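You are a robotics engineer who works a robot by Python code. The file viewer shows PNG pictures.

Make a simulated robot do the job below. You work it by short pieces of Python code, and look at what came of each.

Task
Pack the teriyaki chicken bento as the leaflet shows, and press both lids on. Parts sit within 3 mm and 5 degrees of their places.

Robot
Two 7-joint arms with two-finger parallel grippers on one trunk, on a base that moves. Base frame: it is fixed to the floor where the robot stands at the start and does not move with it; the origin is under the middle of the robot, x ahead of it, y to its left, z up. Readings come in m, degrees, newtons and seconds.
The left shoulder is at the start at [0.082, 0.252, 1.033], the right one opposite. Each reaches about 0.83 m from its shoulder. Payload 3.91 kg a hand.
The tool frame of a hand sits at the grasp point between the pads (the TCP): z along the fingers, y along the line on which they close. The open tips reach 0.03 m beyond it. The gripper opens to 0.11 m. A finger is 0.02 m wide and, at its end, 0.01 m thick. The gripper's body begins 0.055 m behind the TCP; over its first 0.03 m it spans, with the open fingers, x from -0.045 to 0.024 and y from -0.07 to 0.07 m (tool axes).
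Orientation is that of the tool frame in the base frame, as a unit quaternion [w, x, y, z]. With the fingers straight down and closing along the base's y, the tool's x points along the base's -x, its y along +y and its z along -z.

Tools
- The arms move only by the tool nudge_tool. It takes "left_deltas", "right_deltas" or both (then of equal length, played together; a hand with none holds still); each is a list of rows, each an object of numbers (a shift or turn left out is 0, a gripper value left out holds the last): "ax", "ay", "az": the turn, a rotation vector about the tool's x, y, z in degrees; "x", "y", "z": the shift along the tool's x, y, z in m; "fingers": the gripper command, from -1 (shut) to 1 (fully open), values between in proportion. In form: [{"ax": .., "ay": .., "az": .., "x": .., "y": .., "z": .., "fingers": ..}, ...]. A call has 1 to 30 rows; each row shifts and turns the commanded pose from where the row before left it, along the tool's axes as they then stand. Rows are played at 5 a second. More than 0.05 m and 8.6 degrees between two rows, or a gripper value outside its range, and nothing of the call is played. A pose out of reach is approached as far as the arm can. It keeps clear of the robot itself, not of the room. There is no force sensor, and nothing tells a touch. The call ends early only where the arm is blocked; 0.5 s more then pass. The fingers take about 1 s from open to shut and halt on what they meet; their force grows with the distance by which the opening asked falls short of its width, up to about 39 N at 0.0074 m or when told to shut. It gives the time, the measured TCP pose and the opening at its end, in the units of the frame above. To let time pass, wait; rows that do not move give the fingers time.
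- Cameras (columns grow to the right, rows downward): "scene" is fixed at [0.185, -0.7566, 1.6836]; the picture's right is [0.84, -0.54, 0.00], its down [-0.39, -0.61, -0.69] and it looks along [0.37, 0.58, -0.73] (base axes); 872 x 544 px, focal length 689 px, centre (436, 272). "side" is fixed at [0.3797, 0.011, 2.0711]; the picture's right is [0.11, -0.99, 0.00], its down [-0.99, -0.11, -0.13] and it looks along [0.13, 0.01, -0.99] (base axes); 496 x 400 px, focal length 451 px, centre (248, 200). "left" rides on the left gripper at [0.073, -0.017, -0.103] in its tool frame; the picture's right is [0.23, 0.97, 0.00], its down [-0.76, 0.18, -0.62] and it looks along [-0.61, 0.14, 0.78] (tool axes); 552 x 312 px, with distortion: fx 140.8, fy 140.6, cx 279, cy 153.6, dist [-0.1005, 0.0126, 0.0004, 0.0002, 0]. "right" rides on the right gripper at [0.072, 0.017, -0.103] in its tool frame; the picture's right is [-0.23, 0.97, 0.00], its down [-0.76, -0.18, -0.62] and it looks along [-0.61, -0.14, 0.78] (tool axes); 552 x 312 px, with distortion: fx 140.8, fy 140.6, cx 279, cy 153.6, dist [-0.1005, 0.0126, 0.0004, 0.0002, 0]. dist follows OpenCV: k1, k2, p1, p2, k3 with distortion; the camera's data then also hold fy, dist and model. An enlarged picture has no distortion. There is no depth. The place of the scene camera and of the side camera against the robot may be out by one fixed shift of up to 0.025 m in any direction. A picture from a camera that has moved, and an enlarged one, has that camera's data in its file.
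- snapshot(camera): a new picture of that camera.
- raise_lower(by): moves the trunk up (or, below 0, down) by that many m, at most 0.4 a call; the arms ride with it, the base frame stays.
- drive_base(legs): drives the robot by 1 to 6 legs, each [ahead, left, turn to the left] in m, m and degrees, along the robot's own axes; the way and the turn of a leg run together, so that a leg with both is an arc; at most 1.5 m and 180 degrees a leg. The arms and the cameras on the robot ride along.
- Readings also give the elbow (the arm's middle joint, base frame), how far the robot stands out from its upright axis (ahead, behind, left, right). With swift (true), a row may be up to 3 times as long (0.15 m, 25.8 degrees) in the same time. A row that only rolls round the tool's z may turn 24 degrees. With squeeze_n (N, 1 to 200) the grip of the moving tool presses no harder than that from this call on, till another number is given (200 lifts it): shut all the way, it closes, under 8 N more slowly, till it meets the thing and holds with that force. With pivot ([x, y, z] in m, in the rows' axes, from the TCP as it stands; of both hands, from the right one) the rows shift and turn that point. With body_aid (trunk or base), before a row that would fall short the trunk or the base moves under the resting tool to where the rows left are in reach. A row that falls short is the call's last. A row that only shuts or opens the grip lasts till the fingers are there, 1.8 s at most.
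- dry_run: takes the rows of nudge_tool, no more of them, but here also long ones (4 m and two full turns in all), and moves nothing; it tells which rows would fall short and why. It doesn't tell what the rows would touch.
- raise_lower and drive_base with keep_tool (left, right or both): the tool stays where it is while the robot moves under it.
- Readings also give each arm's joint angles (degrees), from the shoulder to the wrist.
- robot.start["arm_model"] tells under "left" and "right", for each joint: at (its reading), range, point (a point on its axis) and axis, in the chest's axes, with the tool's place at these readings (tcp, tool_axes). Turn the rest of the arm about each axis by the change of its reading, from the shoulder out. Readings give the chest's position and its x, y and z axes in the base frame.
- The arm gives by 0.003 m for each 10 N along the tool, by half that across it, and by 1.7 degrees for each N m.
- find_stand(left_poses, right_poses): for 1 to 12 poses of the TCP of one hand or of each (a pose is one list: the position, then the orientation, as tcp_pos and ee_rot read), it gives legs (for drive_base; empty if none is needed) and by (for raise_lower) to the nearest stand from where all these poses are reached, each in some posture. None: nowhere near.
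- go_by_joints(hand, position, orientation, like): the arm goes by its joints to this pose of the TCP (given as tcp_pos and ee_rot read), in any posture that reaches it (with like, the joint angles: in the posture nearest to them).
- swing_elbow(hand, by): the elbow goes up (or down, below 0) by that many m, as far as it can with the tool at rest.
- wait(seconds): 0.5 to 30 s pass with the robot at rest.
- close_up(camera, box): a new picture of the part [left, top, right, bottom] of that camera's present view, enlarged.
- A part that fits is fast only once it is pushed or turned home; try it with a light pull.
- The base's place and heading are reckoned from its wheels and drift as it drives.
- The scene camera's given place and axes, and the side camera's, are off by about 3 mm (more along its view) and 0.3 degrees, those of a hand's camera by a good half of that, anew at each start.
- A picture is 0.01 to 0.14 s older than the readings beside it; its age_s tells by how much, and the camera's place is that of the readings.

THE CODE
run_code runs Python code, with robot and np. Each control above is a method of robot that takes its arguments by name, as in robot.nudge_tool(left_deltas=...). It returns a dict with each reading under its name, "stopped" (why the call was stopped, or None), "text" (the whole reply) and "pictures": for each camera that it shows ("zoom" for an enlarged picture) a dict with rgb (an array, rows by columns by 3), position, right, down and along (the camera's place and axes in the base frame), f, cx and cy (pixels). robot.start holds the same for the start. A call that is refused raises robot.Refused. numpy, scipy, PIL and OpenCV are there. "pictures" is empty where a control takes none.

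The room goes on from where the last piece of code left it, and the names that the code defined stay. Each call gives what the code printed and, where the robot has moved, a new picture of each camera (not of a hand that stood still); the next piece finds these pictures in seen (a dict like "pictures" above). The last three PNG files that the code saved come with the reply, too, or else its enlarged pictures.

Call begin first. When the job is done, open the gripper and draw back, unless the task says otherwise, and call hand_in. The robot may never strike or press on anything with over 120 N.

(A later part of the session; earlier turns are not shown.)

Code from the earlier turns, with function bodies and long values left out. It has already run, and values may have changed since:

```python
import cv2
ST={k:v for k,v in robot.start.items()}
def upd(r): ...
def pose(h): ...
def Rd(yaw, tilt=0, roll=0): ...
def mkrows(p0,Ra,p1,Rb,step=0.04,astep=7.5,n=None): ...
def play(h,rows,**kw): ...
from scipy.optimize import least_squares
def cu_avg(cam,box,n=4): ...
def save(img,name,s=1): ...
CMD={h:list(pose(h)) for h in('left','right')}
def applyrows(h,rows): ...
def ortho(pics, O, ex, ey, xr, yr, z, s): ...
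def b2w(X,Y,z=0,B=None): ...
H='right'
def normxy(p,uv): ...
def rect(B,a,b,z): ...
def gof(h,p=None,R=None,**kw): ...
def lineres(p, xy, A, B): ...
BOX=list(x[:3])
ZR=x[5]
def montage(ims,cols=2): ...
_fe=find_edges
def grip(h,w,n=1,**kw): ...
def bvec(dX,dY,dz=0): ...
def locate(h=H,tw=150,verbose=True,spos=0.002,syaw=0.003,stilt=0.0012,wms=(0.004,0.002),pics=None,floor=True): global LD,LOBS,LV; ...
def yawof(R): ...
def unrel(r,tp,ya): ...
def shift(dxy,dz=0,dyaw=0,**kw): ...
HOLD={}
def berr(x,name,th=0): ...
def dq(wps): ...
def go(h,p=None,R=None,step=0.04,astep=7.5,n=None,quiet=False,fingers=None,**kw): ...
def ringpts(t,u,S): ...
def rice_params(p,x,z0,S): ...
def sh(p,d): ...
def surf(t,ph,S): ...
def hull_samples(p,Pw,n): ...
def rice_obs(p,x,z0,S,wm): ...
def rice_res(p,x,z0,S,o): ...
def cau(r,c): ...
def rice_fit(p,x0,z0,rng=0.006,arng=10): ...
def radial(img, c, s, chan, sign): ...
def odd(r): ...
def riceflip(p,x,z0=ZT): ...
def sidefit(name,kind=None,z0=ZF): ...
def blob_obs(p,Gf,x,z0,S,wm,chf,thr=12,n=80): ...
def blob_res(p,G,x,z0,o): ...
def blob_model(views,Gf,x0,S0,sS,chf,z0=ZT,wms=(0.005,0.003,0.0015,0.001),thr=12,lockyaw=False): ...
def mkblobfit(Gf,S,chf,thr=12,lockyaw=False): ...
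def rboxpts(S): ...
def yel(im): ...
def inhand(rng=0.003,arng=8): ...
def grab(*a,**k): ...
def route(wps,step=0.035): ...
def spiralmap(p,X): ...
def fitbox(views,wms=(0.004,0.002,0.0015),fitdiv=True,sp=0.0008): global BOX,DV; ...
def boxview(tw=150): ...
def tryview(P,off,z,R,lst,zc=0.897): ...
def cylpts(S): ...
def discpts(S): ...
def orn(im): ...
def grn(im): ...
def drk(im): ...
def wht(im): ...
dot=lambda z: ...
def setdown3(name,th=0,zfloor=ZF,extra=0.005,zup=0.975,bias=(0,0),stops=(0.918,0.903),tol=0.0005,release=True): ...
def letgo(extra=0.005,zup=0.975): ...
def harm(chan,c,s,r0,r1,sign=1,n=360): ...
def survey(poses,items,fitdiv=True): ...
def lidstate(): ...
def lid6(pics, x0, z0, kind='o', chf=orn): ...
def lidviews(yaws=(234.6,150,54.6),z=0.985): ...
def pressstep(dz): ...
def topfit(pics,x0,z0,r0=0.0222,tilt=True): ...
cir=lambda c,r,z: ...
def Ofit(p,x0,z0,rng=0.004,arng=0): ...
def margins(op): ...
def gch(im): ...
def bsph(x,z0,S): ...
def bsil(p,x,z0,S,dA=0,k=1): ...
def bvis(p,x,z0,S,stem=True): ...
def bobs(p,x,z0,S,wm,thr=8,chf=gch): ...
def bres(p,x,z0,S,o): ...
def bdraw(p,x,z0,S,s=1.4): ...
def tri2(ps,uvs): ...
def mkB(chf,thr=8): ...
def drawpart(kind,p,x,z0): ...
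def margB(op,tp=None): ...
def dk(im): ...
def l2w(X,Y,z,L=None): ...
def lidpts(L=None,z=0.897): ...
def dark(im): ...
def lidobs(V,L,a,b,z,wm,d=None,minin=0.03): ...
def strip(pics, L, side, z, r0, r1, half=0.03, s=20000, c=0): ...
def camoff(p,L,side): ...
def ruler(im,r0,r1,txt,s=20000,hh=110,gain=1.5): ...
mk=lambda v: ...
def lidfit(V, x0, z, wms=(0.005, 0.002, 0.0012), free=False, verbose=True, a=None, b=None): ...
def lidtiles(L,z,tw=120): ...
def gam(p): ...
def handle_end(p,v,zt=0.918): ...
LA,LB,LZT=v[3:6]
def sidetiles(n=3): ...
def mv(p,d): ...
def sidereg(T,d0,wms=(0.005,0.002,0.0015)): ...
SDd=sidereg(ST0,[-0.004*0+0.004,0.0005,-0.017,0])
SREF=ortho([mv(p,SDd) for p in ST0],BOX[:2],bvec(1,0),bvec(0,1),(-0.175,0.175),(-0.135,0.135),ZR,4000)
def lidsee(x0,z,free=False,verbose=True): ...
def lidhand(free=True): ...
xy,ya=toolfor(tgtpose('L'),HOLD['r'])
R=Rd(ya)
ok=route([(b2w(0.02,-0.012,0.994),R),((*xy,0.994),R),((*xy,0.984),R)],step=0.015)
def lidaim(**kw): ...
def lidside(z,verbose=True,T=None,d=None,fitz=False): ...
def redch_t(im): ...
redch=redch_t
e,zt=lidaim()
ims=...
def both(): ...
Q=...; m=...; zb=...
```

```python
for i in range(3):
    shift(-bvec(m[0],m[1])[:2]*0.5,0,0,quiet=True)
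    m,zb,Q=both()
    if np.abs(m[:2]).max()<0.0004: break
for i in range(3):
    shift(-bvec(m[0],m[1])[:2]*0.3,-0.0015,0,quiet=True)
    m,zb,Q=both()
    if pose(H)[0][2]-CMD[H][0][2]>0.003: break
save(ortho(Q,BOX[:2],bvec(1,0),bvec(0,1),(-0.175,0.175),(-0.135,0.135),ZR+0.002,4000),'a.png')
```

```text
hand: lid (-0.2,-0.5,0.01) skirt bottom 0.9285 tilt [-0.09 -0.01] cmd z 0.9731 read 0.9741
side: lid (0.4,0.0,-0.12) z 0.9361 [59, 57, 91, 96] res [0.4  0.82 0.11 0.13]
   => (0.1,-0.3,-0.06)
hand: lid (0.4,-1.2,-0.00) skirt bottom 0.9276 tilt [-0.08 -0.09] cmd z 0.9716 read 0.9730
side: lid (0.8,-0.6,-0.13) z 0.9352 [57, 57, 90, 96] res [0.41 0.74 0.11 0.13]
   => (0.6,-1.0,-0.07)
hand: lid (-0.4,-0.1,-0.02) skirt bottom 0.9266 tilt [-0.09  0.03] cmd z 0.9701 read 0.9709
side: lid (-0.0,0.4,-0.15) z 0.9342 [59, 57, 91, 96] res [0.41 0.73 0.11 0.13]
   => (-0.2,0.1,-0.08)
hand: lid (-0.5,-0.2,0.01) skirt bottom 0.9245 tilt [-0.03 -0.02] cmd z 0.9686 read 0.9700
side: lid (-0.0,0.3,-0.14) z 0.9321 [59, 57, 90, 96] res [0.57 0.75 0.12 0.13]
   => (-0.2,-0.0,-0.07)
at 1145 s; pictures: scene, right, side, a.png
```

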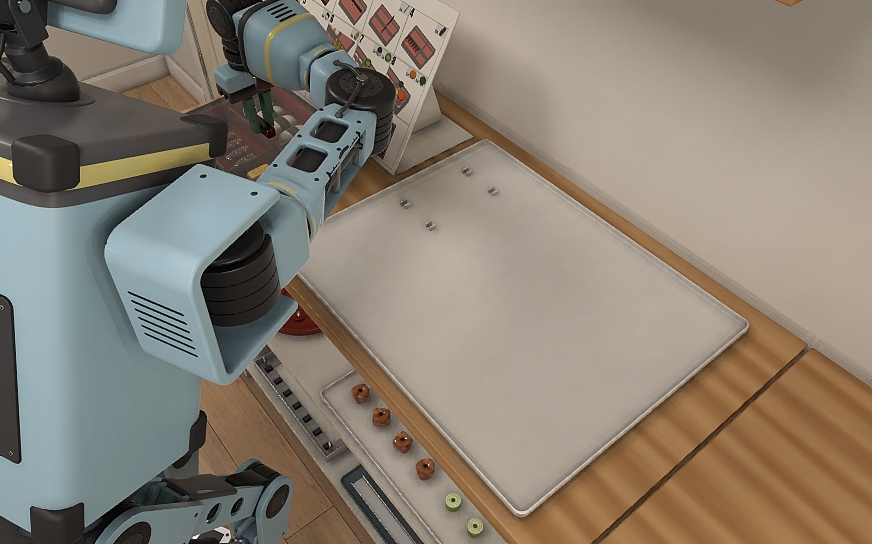

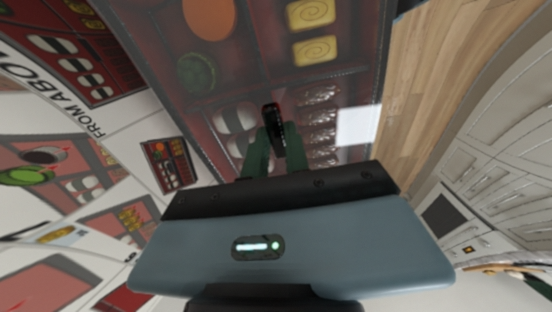

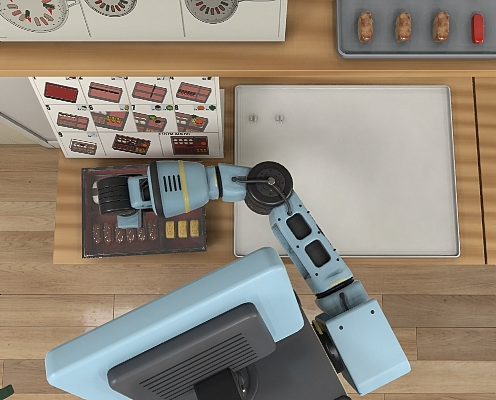

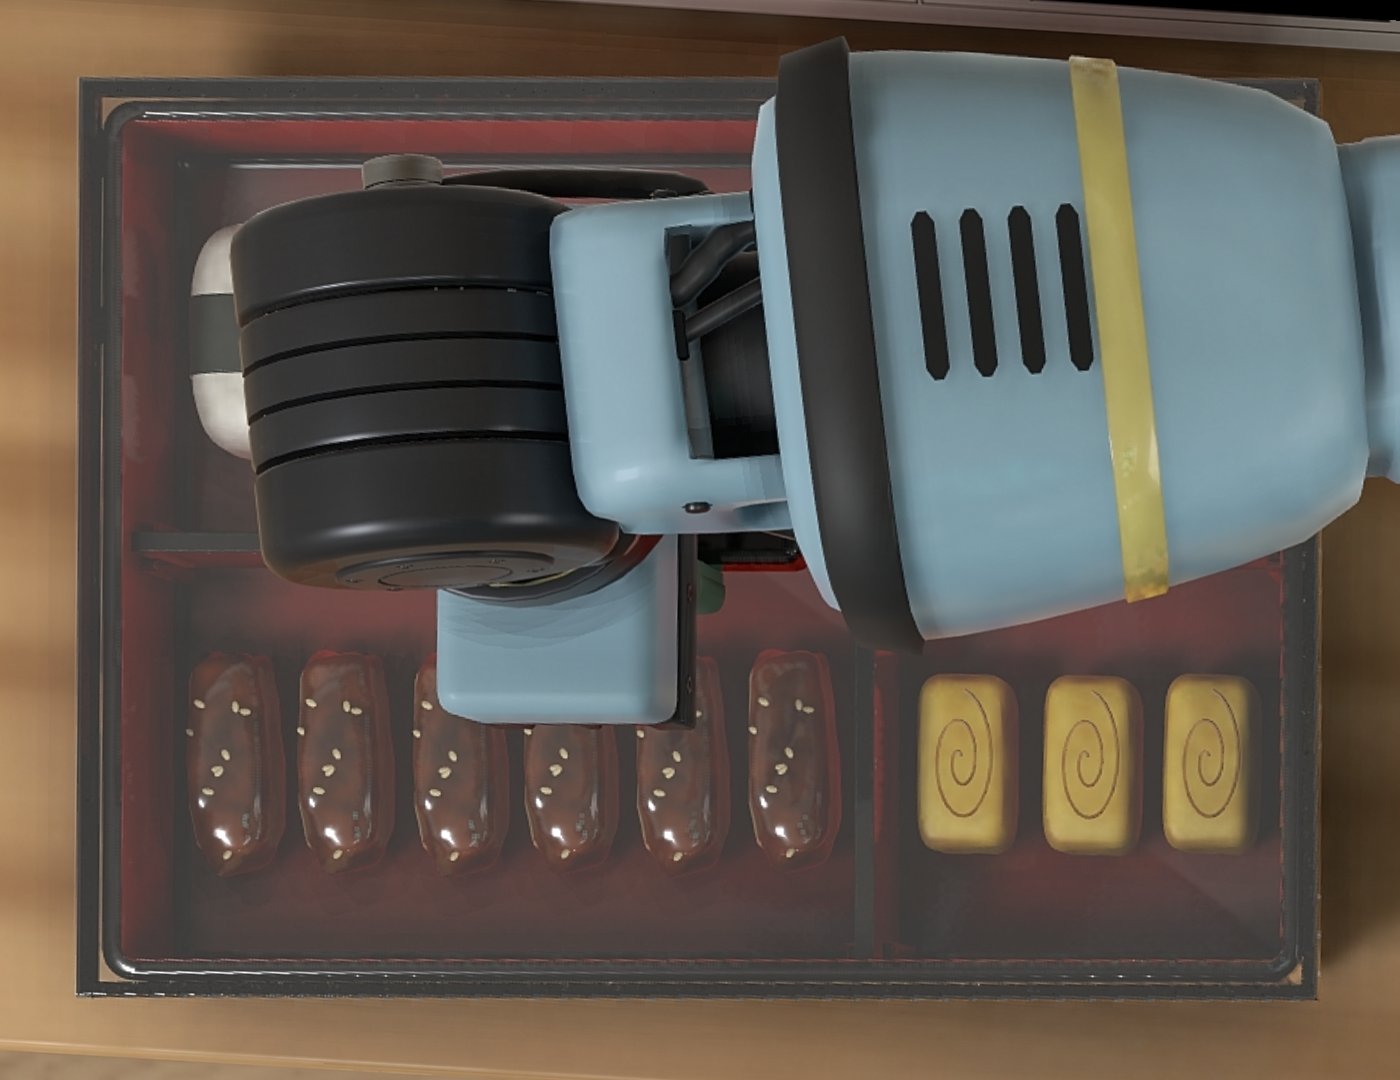

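```python
for i in range(6):
    shift(-bvec(m[0],m[1])[:2]*0.2,-0.0015,0,quiet=True)
    m,zb,Q=both()
    if pose(H)[0][2]-CMD[H][0][2]>0.0035: break
lidhand()
save(ortho(Q,BOX[:2],bvec(1,0),bvec(0,1),(-0.175,0.175),(-0.135,0.135),ZR+0.002,2500),'a.png')
```

```text
hand: lid (-0.5,0.1,-0.02) skirt bottom 0.9235 tilt [-0.03  0.04] cmd z 0.9671 read 0.9691
side: lid (-0.1,0.5,-0.15) z 0.9311 [59, 57, 90, 96] res [0.57 0.81 0.13 0.14]
   => (-0.2,0.3,-0.08)
hand: lid (0.9,0.1,0.02) skirt bottom 0.9209 tilt [-0.02 -0.07] cmd z 0.9656 read 0.9675
side: lid (-0.4,0.7,-0.16) z 0.9285 [59, 57, 90, 96] res [0.6  0.68 0.13 0.13]
   => (0.1,0.3,-0.07)
hand: lid (1.2,-0.3,0.07) skirt bottom 0.9208 tilt [ 0.09 -0.17] cmd z 0.9641 read 0.9665
side: lid (-0.4,0.6,-0.13) z 0.9284 [58, 57, 90, 96] res [0.59 0.67 0.11 0.13]
   => (0.3,0.0,-0.03)
hand: lid (1.1,-0.4,0.04) skirt bottom 0.9209 tilt [ 0.1  -0.17] cmd z 0.9626 read 0.9666
side: lid (-0.2,0.5,-0.13) z 0.9285 [53, 57, 90, 96] res [0.5  0.66 0.12 0.13]
   => (0.3,-0.1,-0.04)
lid [0.4801 0.2882 8.9797 0.9289] tilt [0.   0.01] n [97, 0, 43, 0] med 0.14
  in hand (1.6,-0.1,-90.46) dz 0.0373 tool tilt [ 0.14 -0.16] open 0.0175
at 1147 s; pictures: scene, right, side, a.png
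```

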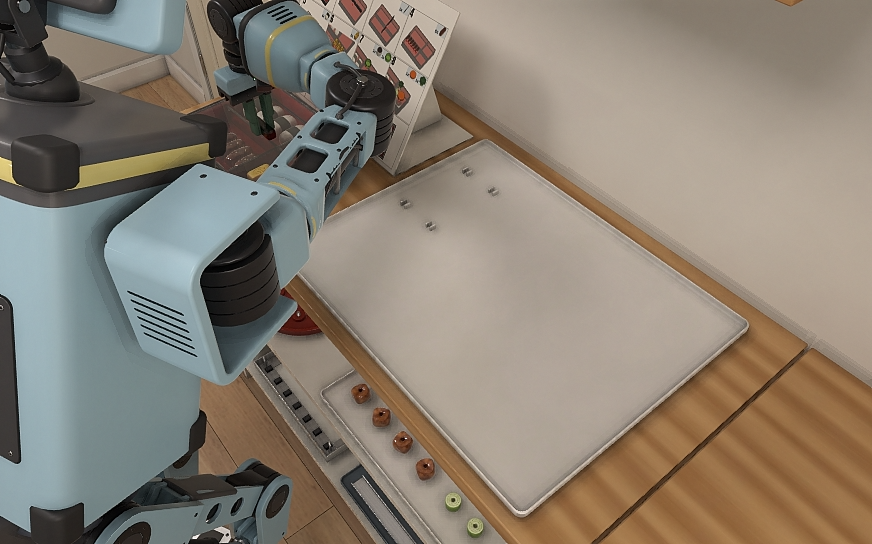

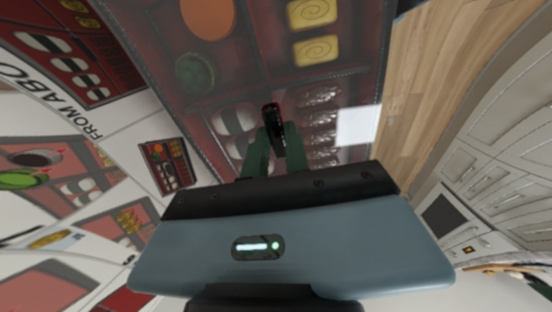

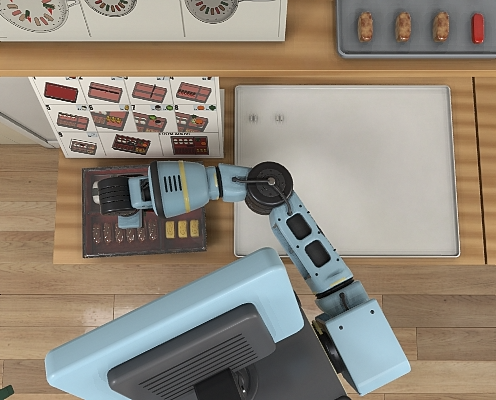

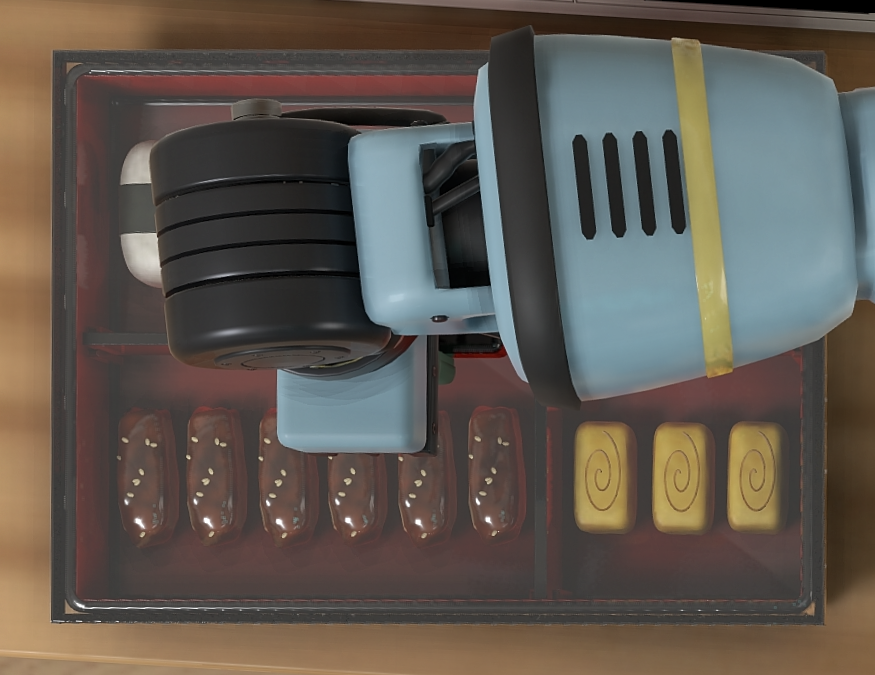

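```python
for i in range(5):
    shift(np.zeros(2),-0.002,0,quiet=True) if False else None
    rows=mkrows(CMD[H][0],CMD[H][1],CMD[H][0]+[0,0,-0.002],CMD[H][1],n=1);r=play(H,rows);applyrows(H,rows)
    if r.get('stopped'): print(r['stopped']);break
    m,zb,Q=both()
upd(robot.wait(seconds=0.8));lidhand();print(pose(H)[0],CMD[H][0])
save(ortho(Q,BOX[:2],bvec(1,0),bvec(0,1),(-0.175,0.175),(-0.135,0.135),ZR+0.002,2500),'a.png')
```

```text
hand: lid (1.1,-0.4,0.05) skirt bottom 0.9209 tilt [ 0.1  -0.16] cmd z 0.9606 read 0.9666
side: lid (-0.2,0.5,-0.13) z 0.9285 [57, 57, 90, 96] res [0.58 0.67 0.12 0.13]
   => (0.3,-0.1,-0.04)
hand: lid (1.1,-0.4,0.06) skirt bottom 0.9209 tilt [ 0.1  -0.17] cmd z 0.9586 read 0.9666
side: lid (-0.2,0.5,-0.13) z 0.9285 [59, 57, 90, 96] res [0.66 0.67 0.12 0.13]
   => (0.3,-0.1,-0.03)
hand: lid (1.1,-0.4,0.06) skirt bottom 0.9209 tilt [ 0.1  -0.16] cmd z 0.9566 read 0.9666
side: lid (-0.2,0.5,-0.13) z 0.9285 [61, 57, 90, 96] res [0.66 0.68 0.12 0.13]
   => (0.3,-0.1,-0.04)
hand: lid (1.1,-0.4,0.06) skirt bottom 0.9209 tilt [ 0.1  -0.16] cmd z 0.9546 read 0.9666
side: lid (-0.2,0.5,-0.13) z 0.9285 [60, 57, 90, 96] res [0.65 0.68 0.12 0.13]
   => (0.3,-0.1,-0.04)
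hand: lid (1.1,-0.4,0.06) skirt bottom 0.9209 tilt [ 0.1  -0.17] cmd z 0.9526 read 0.9666
side: lid (-0.2,0.5,-0.14) z 0.9285 [58, 57, 90, 96] res [0.59 0.67 0.12 0.13]
   => (0.3,-0.1,-0.04)
lid [0.4811 0.2876 8.2056 0.9281] tilt [-0.93 -0.09] n [93, 0, 47, 0] med 0.20
  in hand (0.9,-1.0,-91.24) dz 0.0382 tool tilt [ 0.15 -0.16] open 0.0175
[0.4797 0.2899 0.9666] [0.4793 0.2883 0.9526]
at 1150 s; pictures: scene, side, a.png
```

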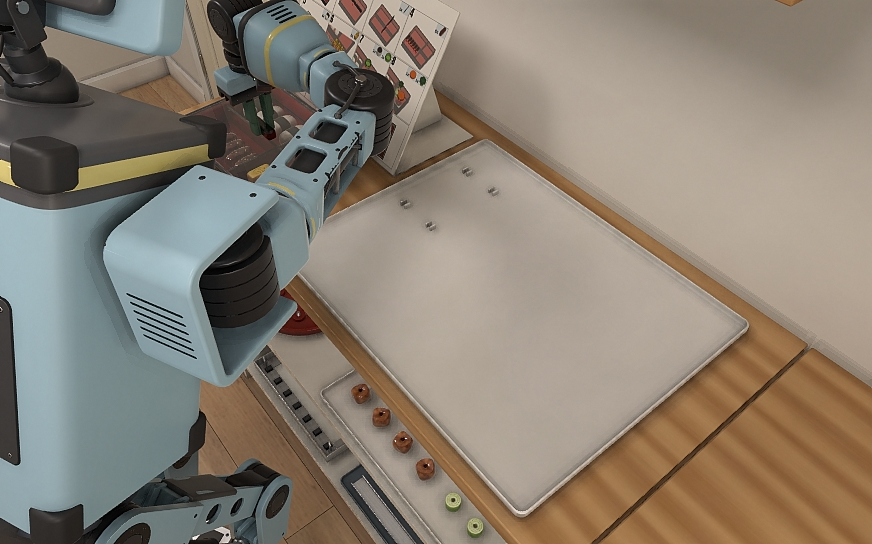

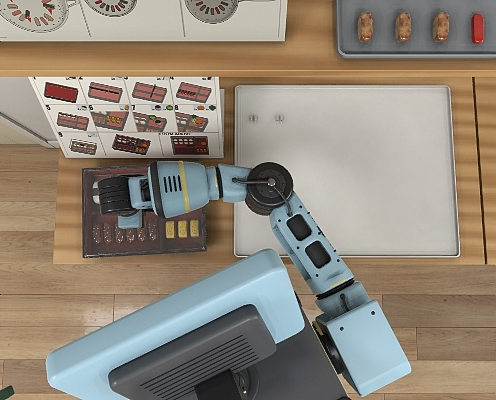

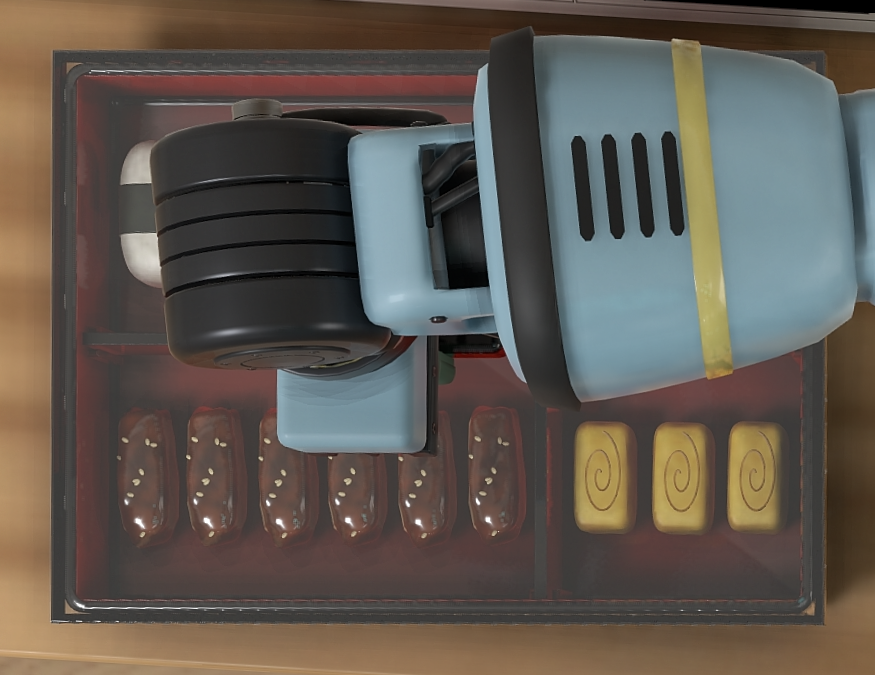

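```python
def step(dz):
    rows=mkrows(CMD[H][0],CMD[H][1],CMD[H][0]+[0,0,dz],CMD[H][1],n=max(1,int(abs(dz)/0.003)));r=play(H,rows);applyrows(H,rows);return r
def grayf(p): g=p['rgb'].astype(np.float32).mean(-1);return g-cv2.GaussianBlur(g,(0,0),12)
def pc(a,b):
    w=cv2.createHanningWindow(a.shape[::-1],cv2.CV_32F);M=np.eye(2,3,dtype=np.float32)
    try: _,M=cv2.findTransformECC(cv2.GaussianBlur(a,(0,0),1.5),cv2.GaussianBlur(b,(0,0),1.5),M,cv2.MOTION_TRANSLATION);return np.round(M[:,2],2)
    except Exception: return None
BXS=dict(food=[160,50,252,102],leaflet=[120,125,212,177])
def probe(): return {k:grayf(cu_avg(H,b,2)) for k,b in BXS.items()}
step(0.012);P0=probe();print(CMD[H][0][2],pose(H)[0][2])
for i in range(5):
    step(0.001);P1=probe();print('cmd %.4f read %.4f'%(CMD[H][0][2],pose(H)[0][2]),{k:pc(P0[k],P1[k]) for k in BXS})
    if pose(H)[0][2]>0.9686: break
save(np.zeros((8,8,3),np.uint8),'a.png')
```

```text
0.9646021400963736 0.9666
cmd 0.9656 read 0.9666 {'food': array([0.01, 0.  ], dtype=float32), 'leaflet': array([-0.01,  0.01], dtype=float32)}
cmd 0.9666 read 0.9666 {'food': array([0.01, 0.03], dtype=float32), 'leaflet': array([-0.03,  0.01], dtype=float32)}
cmd 0.9676 read 0.9666 {'food': array([0.  , 0.03], dtype=float32), 'leaflet': array([-0.04,  0.02], dtype=float32)}
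cmd 0.9686 read 0.9666 {'food': array([0.01, 0.05], dtype=float32), 'leaflet': array([-0.03,  0.01], dtype=float32)}
cmd 0.9696 read 0.9704 {'food': array([ 0.61, -0.81], dtype=float32), 'leaflet': None}
at 1153 s; pictures: scene, right, side, a.png
```

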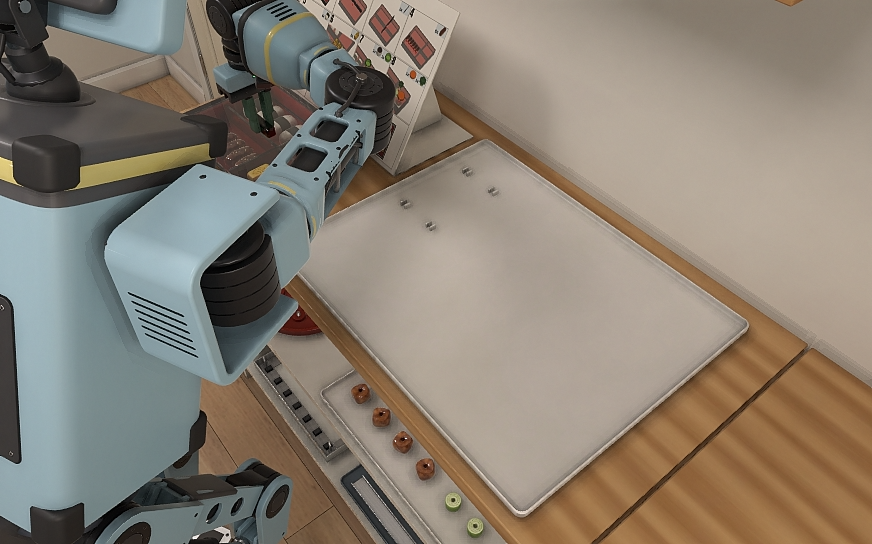

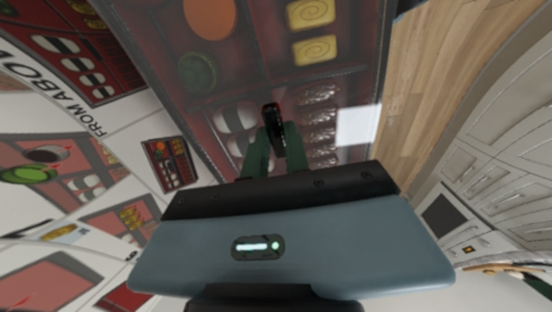

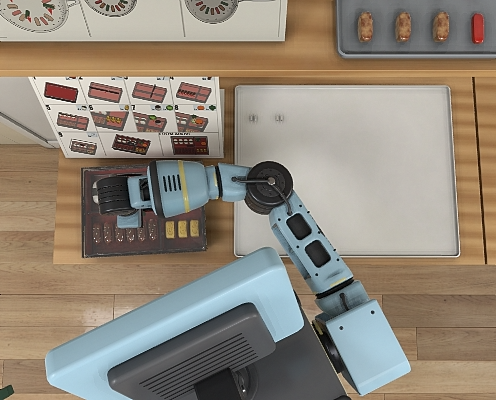

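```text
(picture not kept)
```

```python
m,zb,Q=both()
d2=sidereg(sidetiles(2),SDd,wms=(0.003,0.0015));print(np.round(SDd*1000,1))
def u8(g): return np.clip(128+g*6,0,255).astype(np.uint8)
save(np.vstack([np.dstack([u8(P0[k]),u8(P1[k]),u8(P1[k])]) for k in BXS]),'a.png',1.5)
im=ortho(Q,BOX[:2],bvec(1,0),bvec(0,1),(-0.175,0.175),(-0.135,0.135),ZR,4000)
save(np.dstack([SREF.mean(-1),im.mean(-1),im.mean(-1)]).astype(np.uint8),'b.png')
```

```text
hand: lid (-0.9,0.1,-0.00) skirt bottom 0.9260 tilt [ 0.02 -0.03] cmd z 0.9696 read 0.9704
side: lid (-0.3,0.8,-0.19) z 0.9336 [61, 57, 91, 96] res [0.4  0.75 0.12 0.12]
   => (-0.5,0.3,-0.10)
side reg [  2.6   1.4 -12.4  -2.2] [51, 54, 91, 98] med 0.05
[  2.8   1.  -11.1  -2.7]
at 1153 s; pictures: a.png, b.png
```

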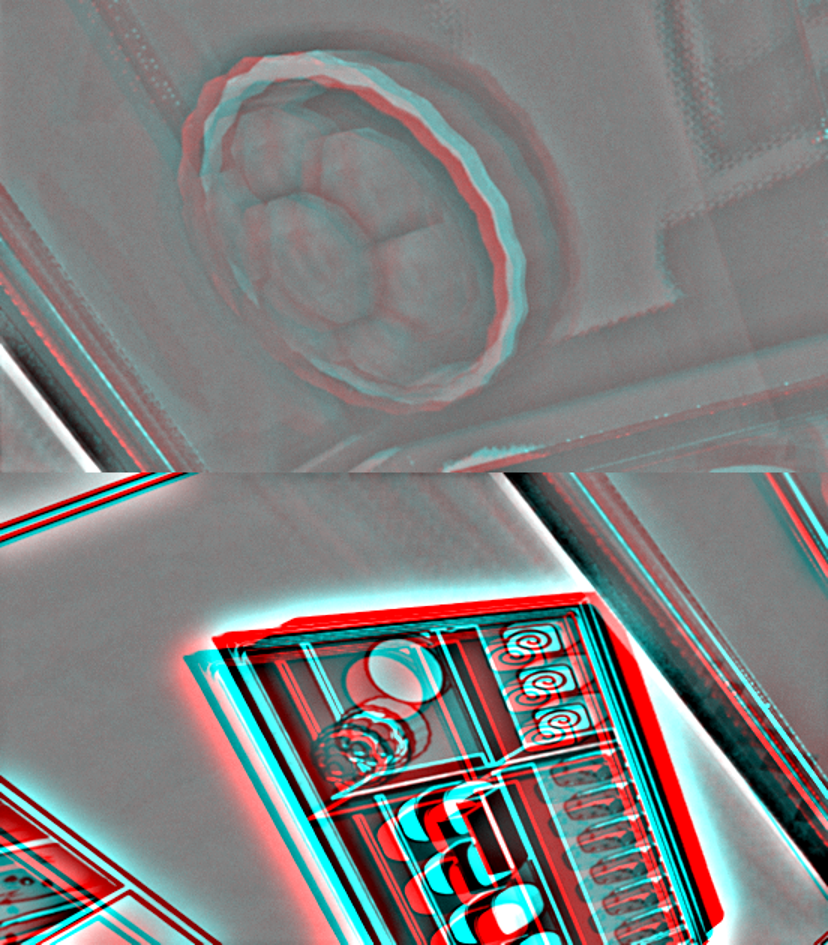

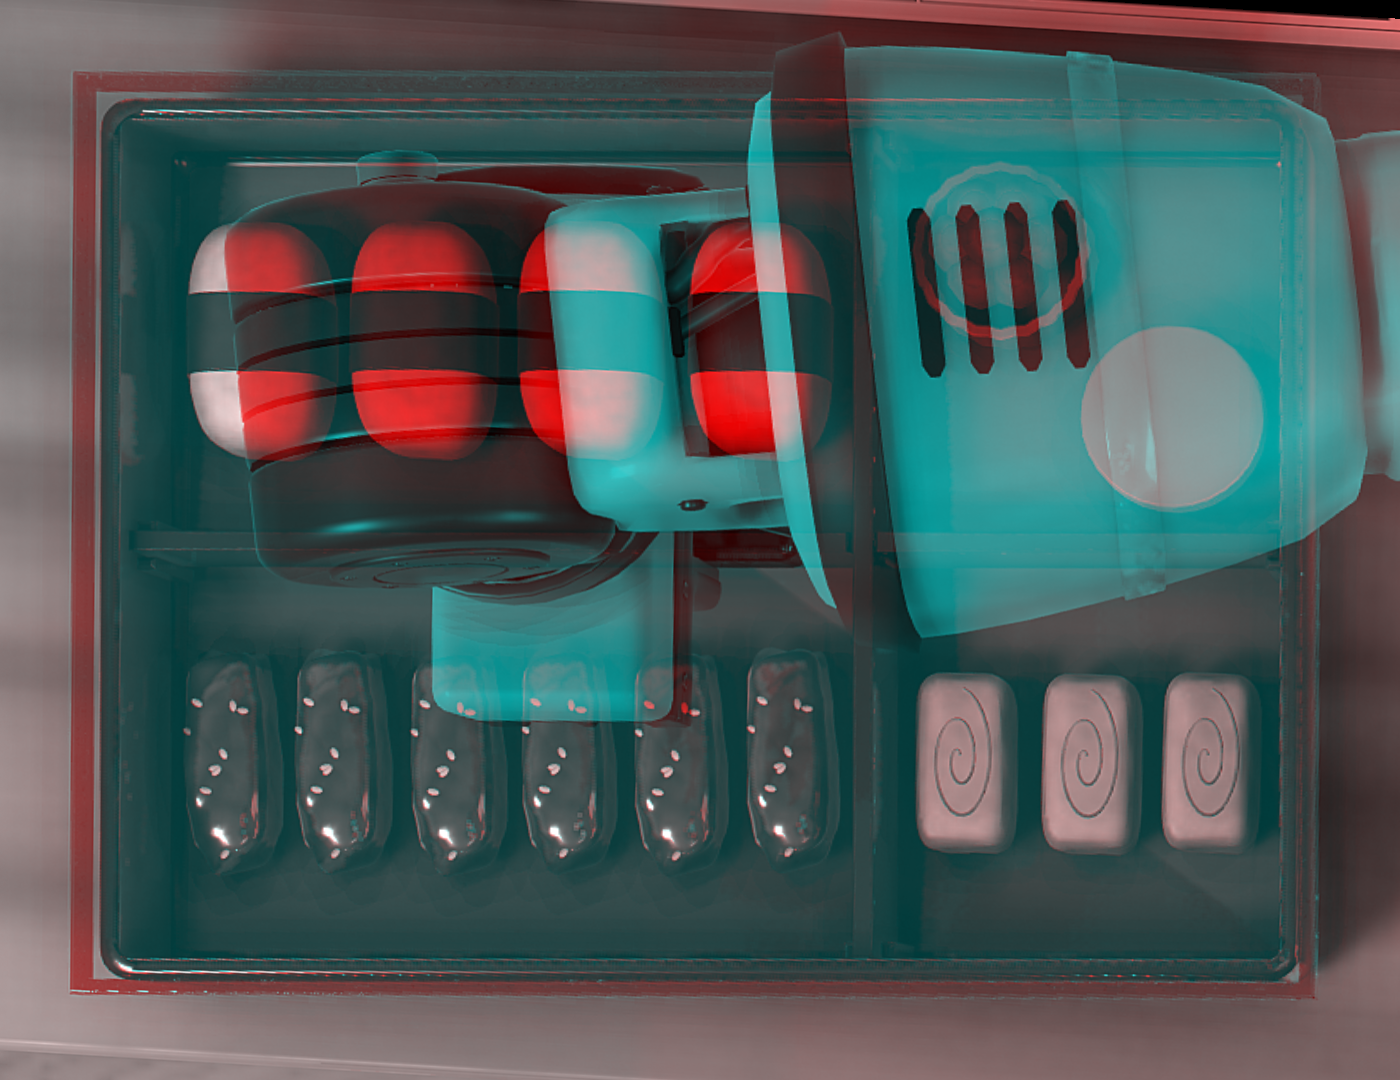

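```python
def lz():
    tp,tR=locate(verbose=False);return tp[2]-0.0447
for dz in(-0.001,-0.001,-0.001,-0.001,0.001,0.001,0.001):
    step(dz);print('cmd %.4f read %.4f skirt %.4f'%(CMD[H][0][2],pose(H)[0][2],lz()))
m,zb,Q=both()
save(np.zeros((8,8,3),np.uint8),'a.png')
```

```text
cmd 0.9686 read 0.9683 skirt 0.9233
cmd 0.9676 read 0.9676 skirt 0.9225
cmd 0.9666 read 0.9668 skirt 0.9215
cmd 0.9656 read 0.9660 skirt 0.9208
cmd 0.9666 read 0.9674 skirt 0.9218
cmd 0.9676 read 0.9675 skirt 0.9221
cmd 0.9686 read 0.9682 skirt 0.9232
hand: lid (-0.2,0.3,0.06) skirt bottom 0.9232 tilt [-0.09 -0.03] cmd z 0.9686 read 0.9682
side: lid (0.7,1.1,-0.10) z 0.9308 [49, 57, 91, 96] res [0.67 0.99 0.11 0.07]
   => (0.3,0.6,-0.02)
at 1156 s; pictures: scene, side, a.png
```

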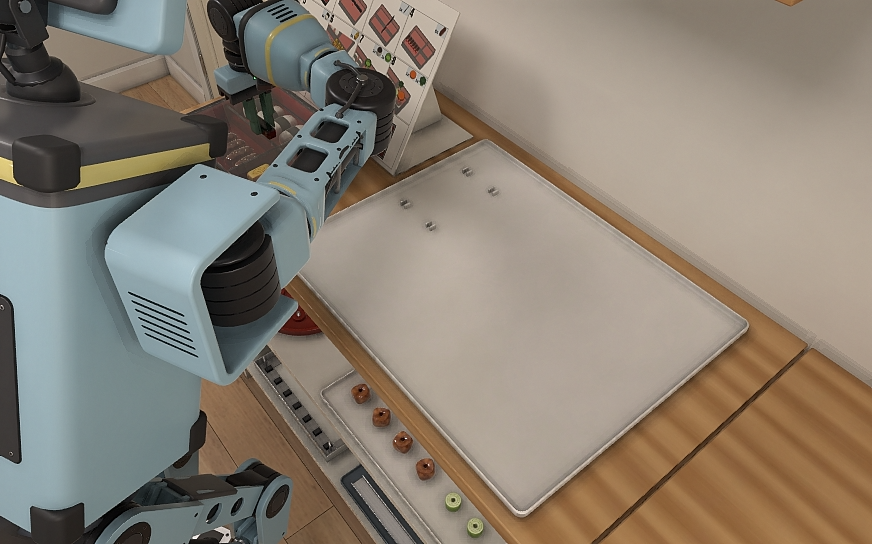

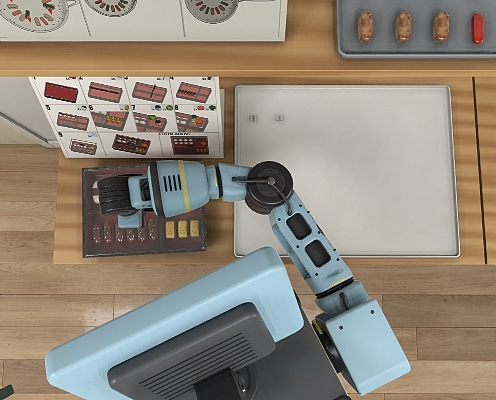

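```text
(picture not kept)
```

```python
shift(-bvec(m[0],m[1])[:2]*0.6,-0.001,0,quiet=True);m,zb,Q=both()
shift(-bvec(m[0],m[1])[:2]*0.5,-0.001,0,quiet=True);m,zb,Q=both()
shift(-bvec(m[0],m[1])[:2]*0.3,-0.002,0,quiet=True);m,zb,Q=both()
for i in range(4):
    r=step(-0.003)
    if r.get('stopped'): print(r['stopped']);break
upd(robot.wait(seconds=1.0));m,zb,Q=both()
step(0.9646-CMD[H][0][2]);upd(robot.wait(seconds=2.0));P0=probe();print('cmd %.4f read %.4f skirt %.4f'%(CMD[H][0][2],pose(H)[0][2],lz()))
for i in range(3):
    step(0.001);upd(robot.wait(seconds=1.5));P1=probe();print('cmd %.4f read %.4f skirt %.4f'%(CMD[H][0][2],pose(H)[0][2],lz()),pc(P0['leaflet'],P1['leaflet']))
save(np.vstack([np.dstack([u8(P0[k]),u8(P1[k]),u8(P1[k])]) for k in BXS]),'a.png',1.0)
```

```text
hand: lid (-0.3,0.3,0.06) skirt bottom 0.9232 tilt [-0.06 -0.04] cmd z 0.9676 read 0.9683
side: lid (0.4,1.0,-0.10) z 0.9308 [60, 57, 90, 96] res [0.66 0.83 0.12 0.13]
   => (0.1,0.5,-0.02)
hand: lid (-1.0,-0.3,0.08) skirt bottom 0.9224 tilt [-0.02 -0.01] cmd z 0.9666 read 0.9668
side: lid (-0.4,0.5,-0.15) z 0.9300 [59, 57, 90, 96] res [0.57 0.75 0.13 0.13]
   => (-0.7,-0.1,-0.04)
hand: lid (-1.1,-0.4,0.04) skirt bottom 0.9213 tilt [-0.09 -0.03] cmd z 0.9646 read 0.9665
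side: lid (-0.5,0.3,-0.11) z 0.9289 [56, 57, 90, 96] res [0.5  0.75 0.12 0.14]
   => (-0.7,-0.1,-0.03)
hand: lid (-0.6,-0.1,0.13) skirt bottom 0.9209 tilt [0.01 0.02] cmd z 0.9526 read 0.9662
side: lid (-0.2,0.7,-0.05) z 0.9285 [56, 56, 90, 96] res [0.58 0.68 0.12 0.13]
   => (-0.3,0.2,0.04)
cmd 0.9646 read 0.9662 skirt 0.9209
cmd 0.9656 read 0.9662 skirt 0.9209 [0.03 0.02]
cmd 0.9666 read 0.9662 skirt 0.9209 [0.09 0.01]
cmd 0.9676 read 0.9662 skirt 0.9210 [0.1  0.04]
at 1168 s; pictures: scene, side, a.png
```

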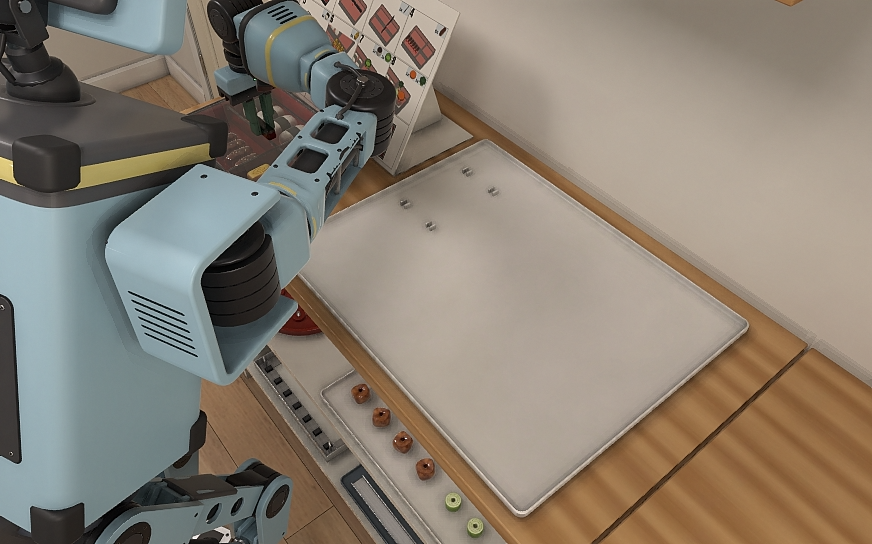

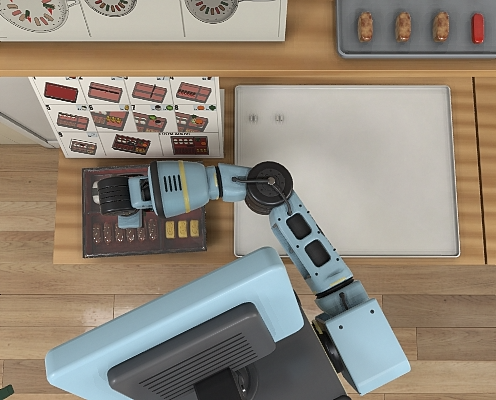

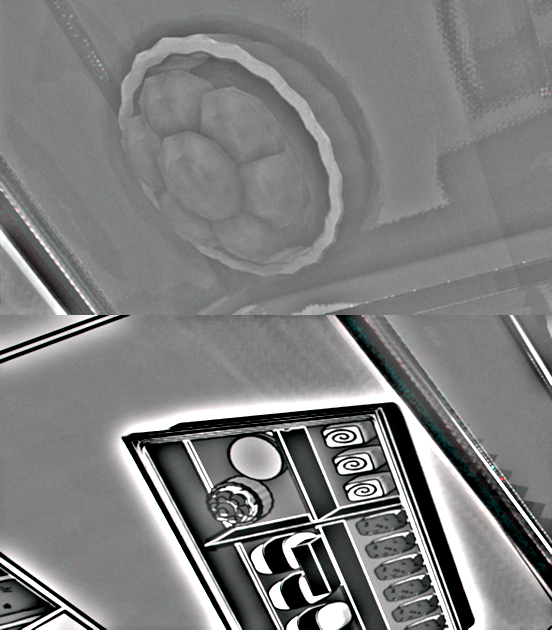

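```python
step(0.9536-CMD[H][0][2]);upd(robot.wait(seconds=0.8));print('pressed: read',pose(H)[0],'skirt %.4f'%lz())
step(0.9645-CMD[H][0][2])
print(grip(H,0.04,5))
go(H,CMD[H][0]+[0,0,0.025],step=0.005,quiet=True)
gof(H,np.r_[CMD[H][0][:2],1.02],step=0.015)
grip(H,0.11,3)
ok=route([(b2w(0.25,-0.02,1.03),None),((0.58,-0.30,1.03),Rd(60))]);print(ok,pose(H)[0])
T=sidetiles(3);es,Q=lidside(0.9285,T=T)
im=ortho(Q,BOX[:2],bvec(1,0),bvec(0,1),(-0.175,0.175),(-0.135,0.135),ZR,4000);save(im,'a.png')
save(np.dstack([SREF.mean(-1),im.mean(-1),im.mean(-1)]).astype(np.uint8),'b.png')
z=cu_avg('scene',[170,70,380,215],2);save(z['rgb'],'c.png',1.5)
```

```text
pressed: read [0.48   0.2906 0.9662] skirt 0.9209
0.0405
 right at [0.4801 0.2902 1.0208] err [1.4 2.  0.8] ang [-0.1  0.2 -0.1] open 0.0405 q [ 118   -1  -79   73   88 -101    6]
True [ 0.5802 -0.2988  1.03  ]
side: lid (-0.5,0.6,-0.02) z 0.9285 [72, 97, 90, 96] res [0.76 0.34 0.16 0.43]
at 1181 s; pictures: scene, right, side, a.png, b.png, c.png
```

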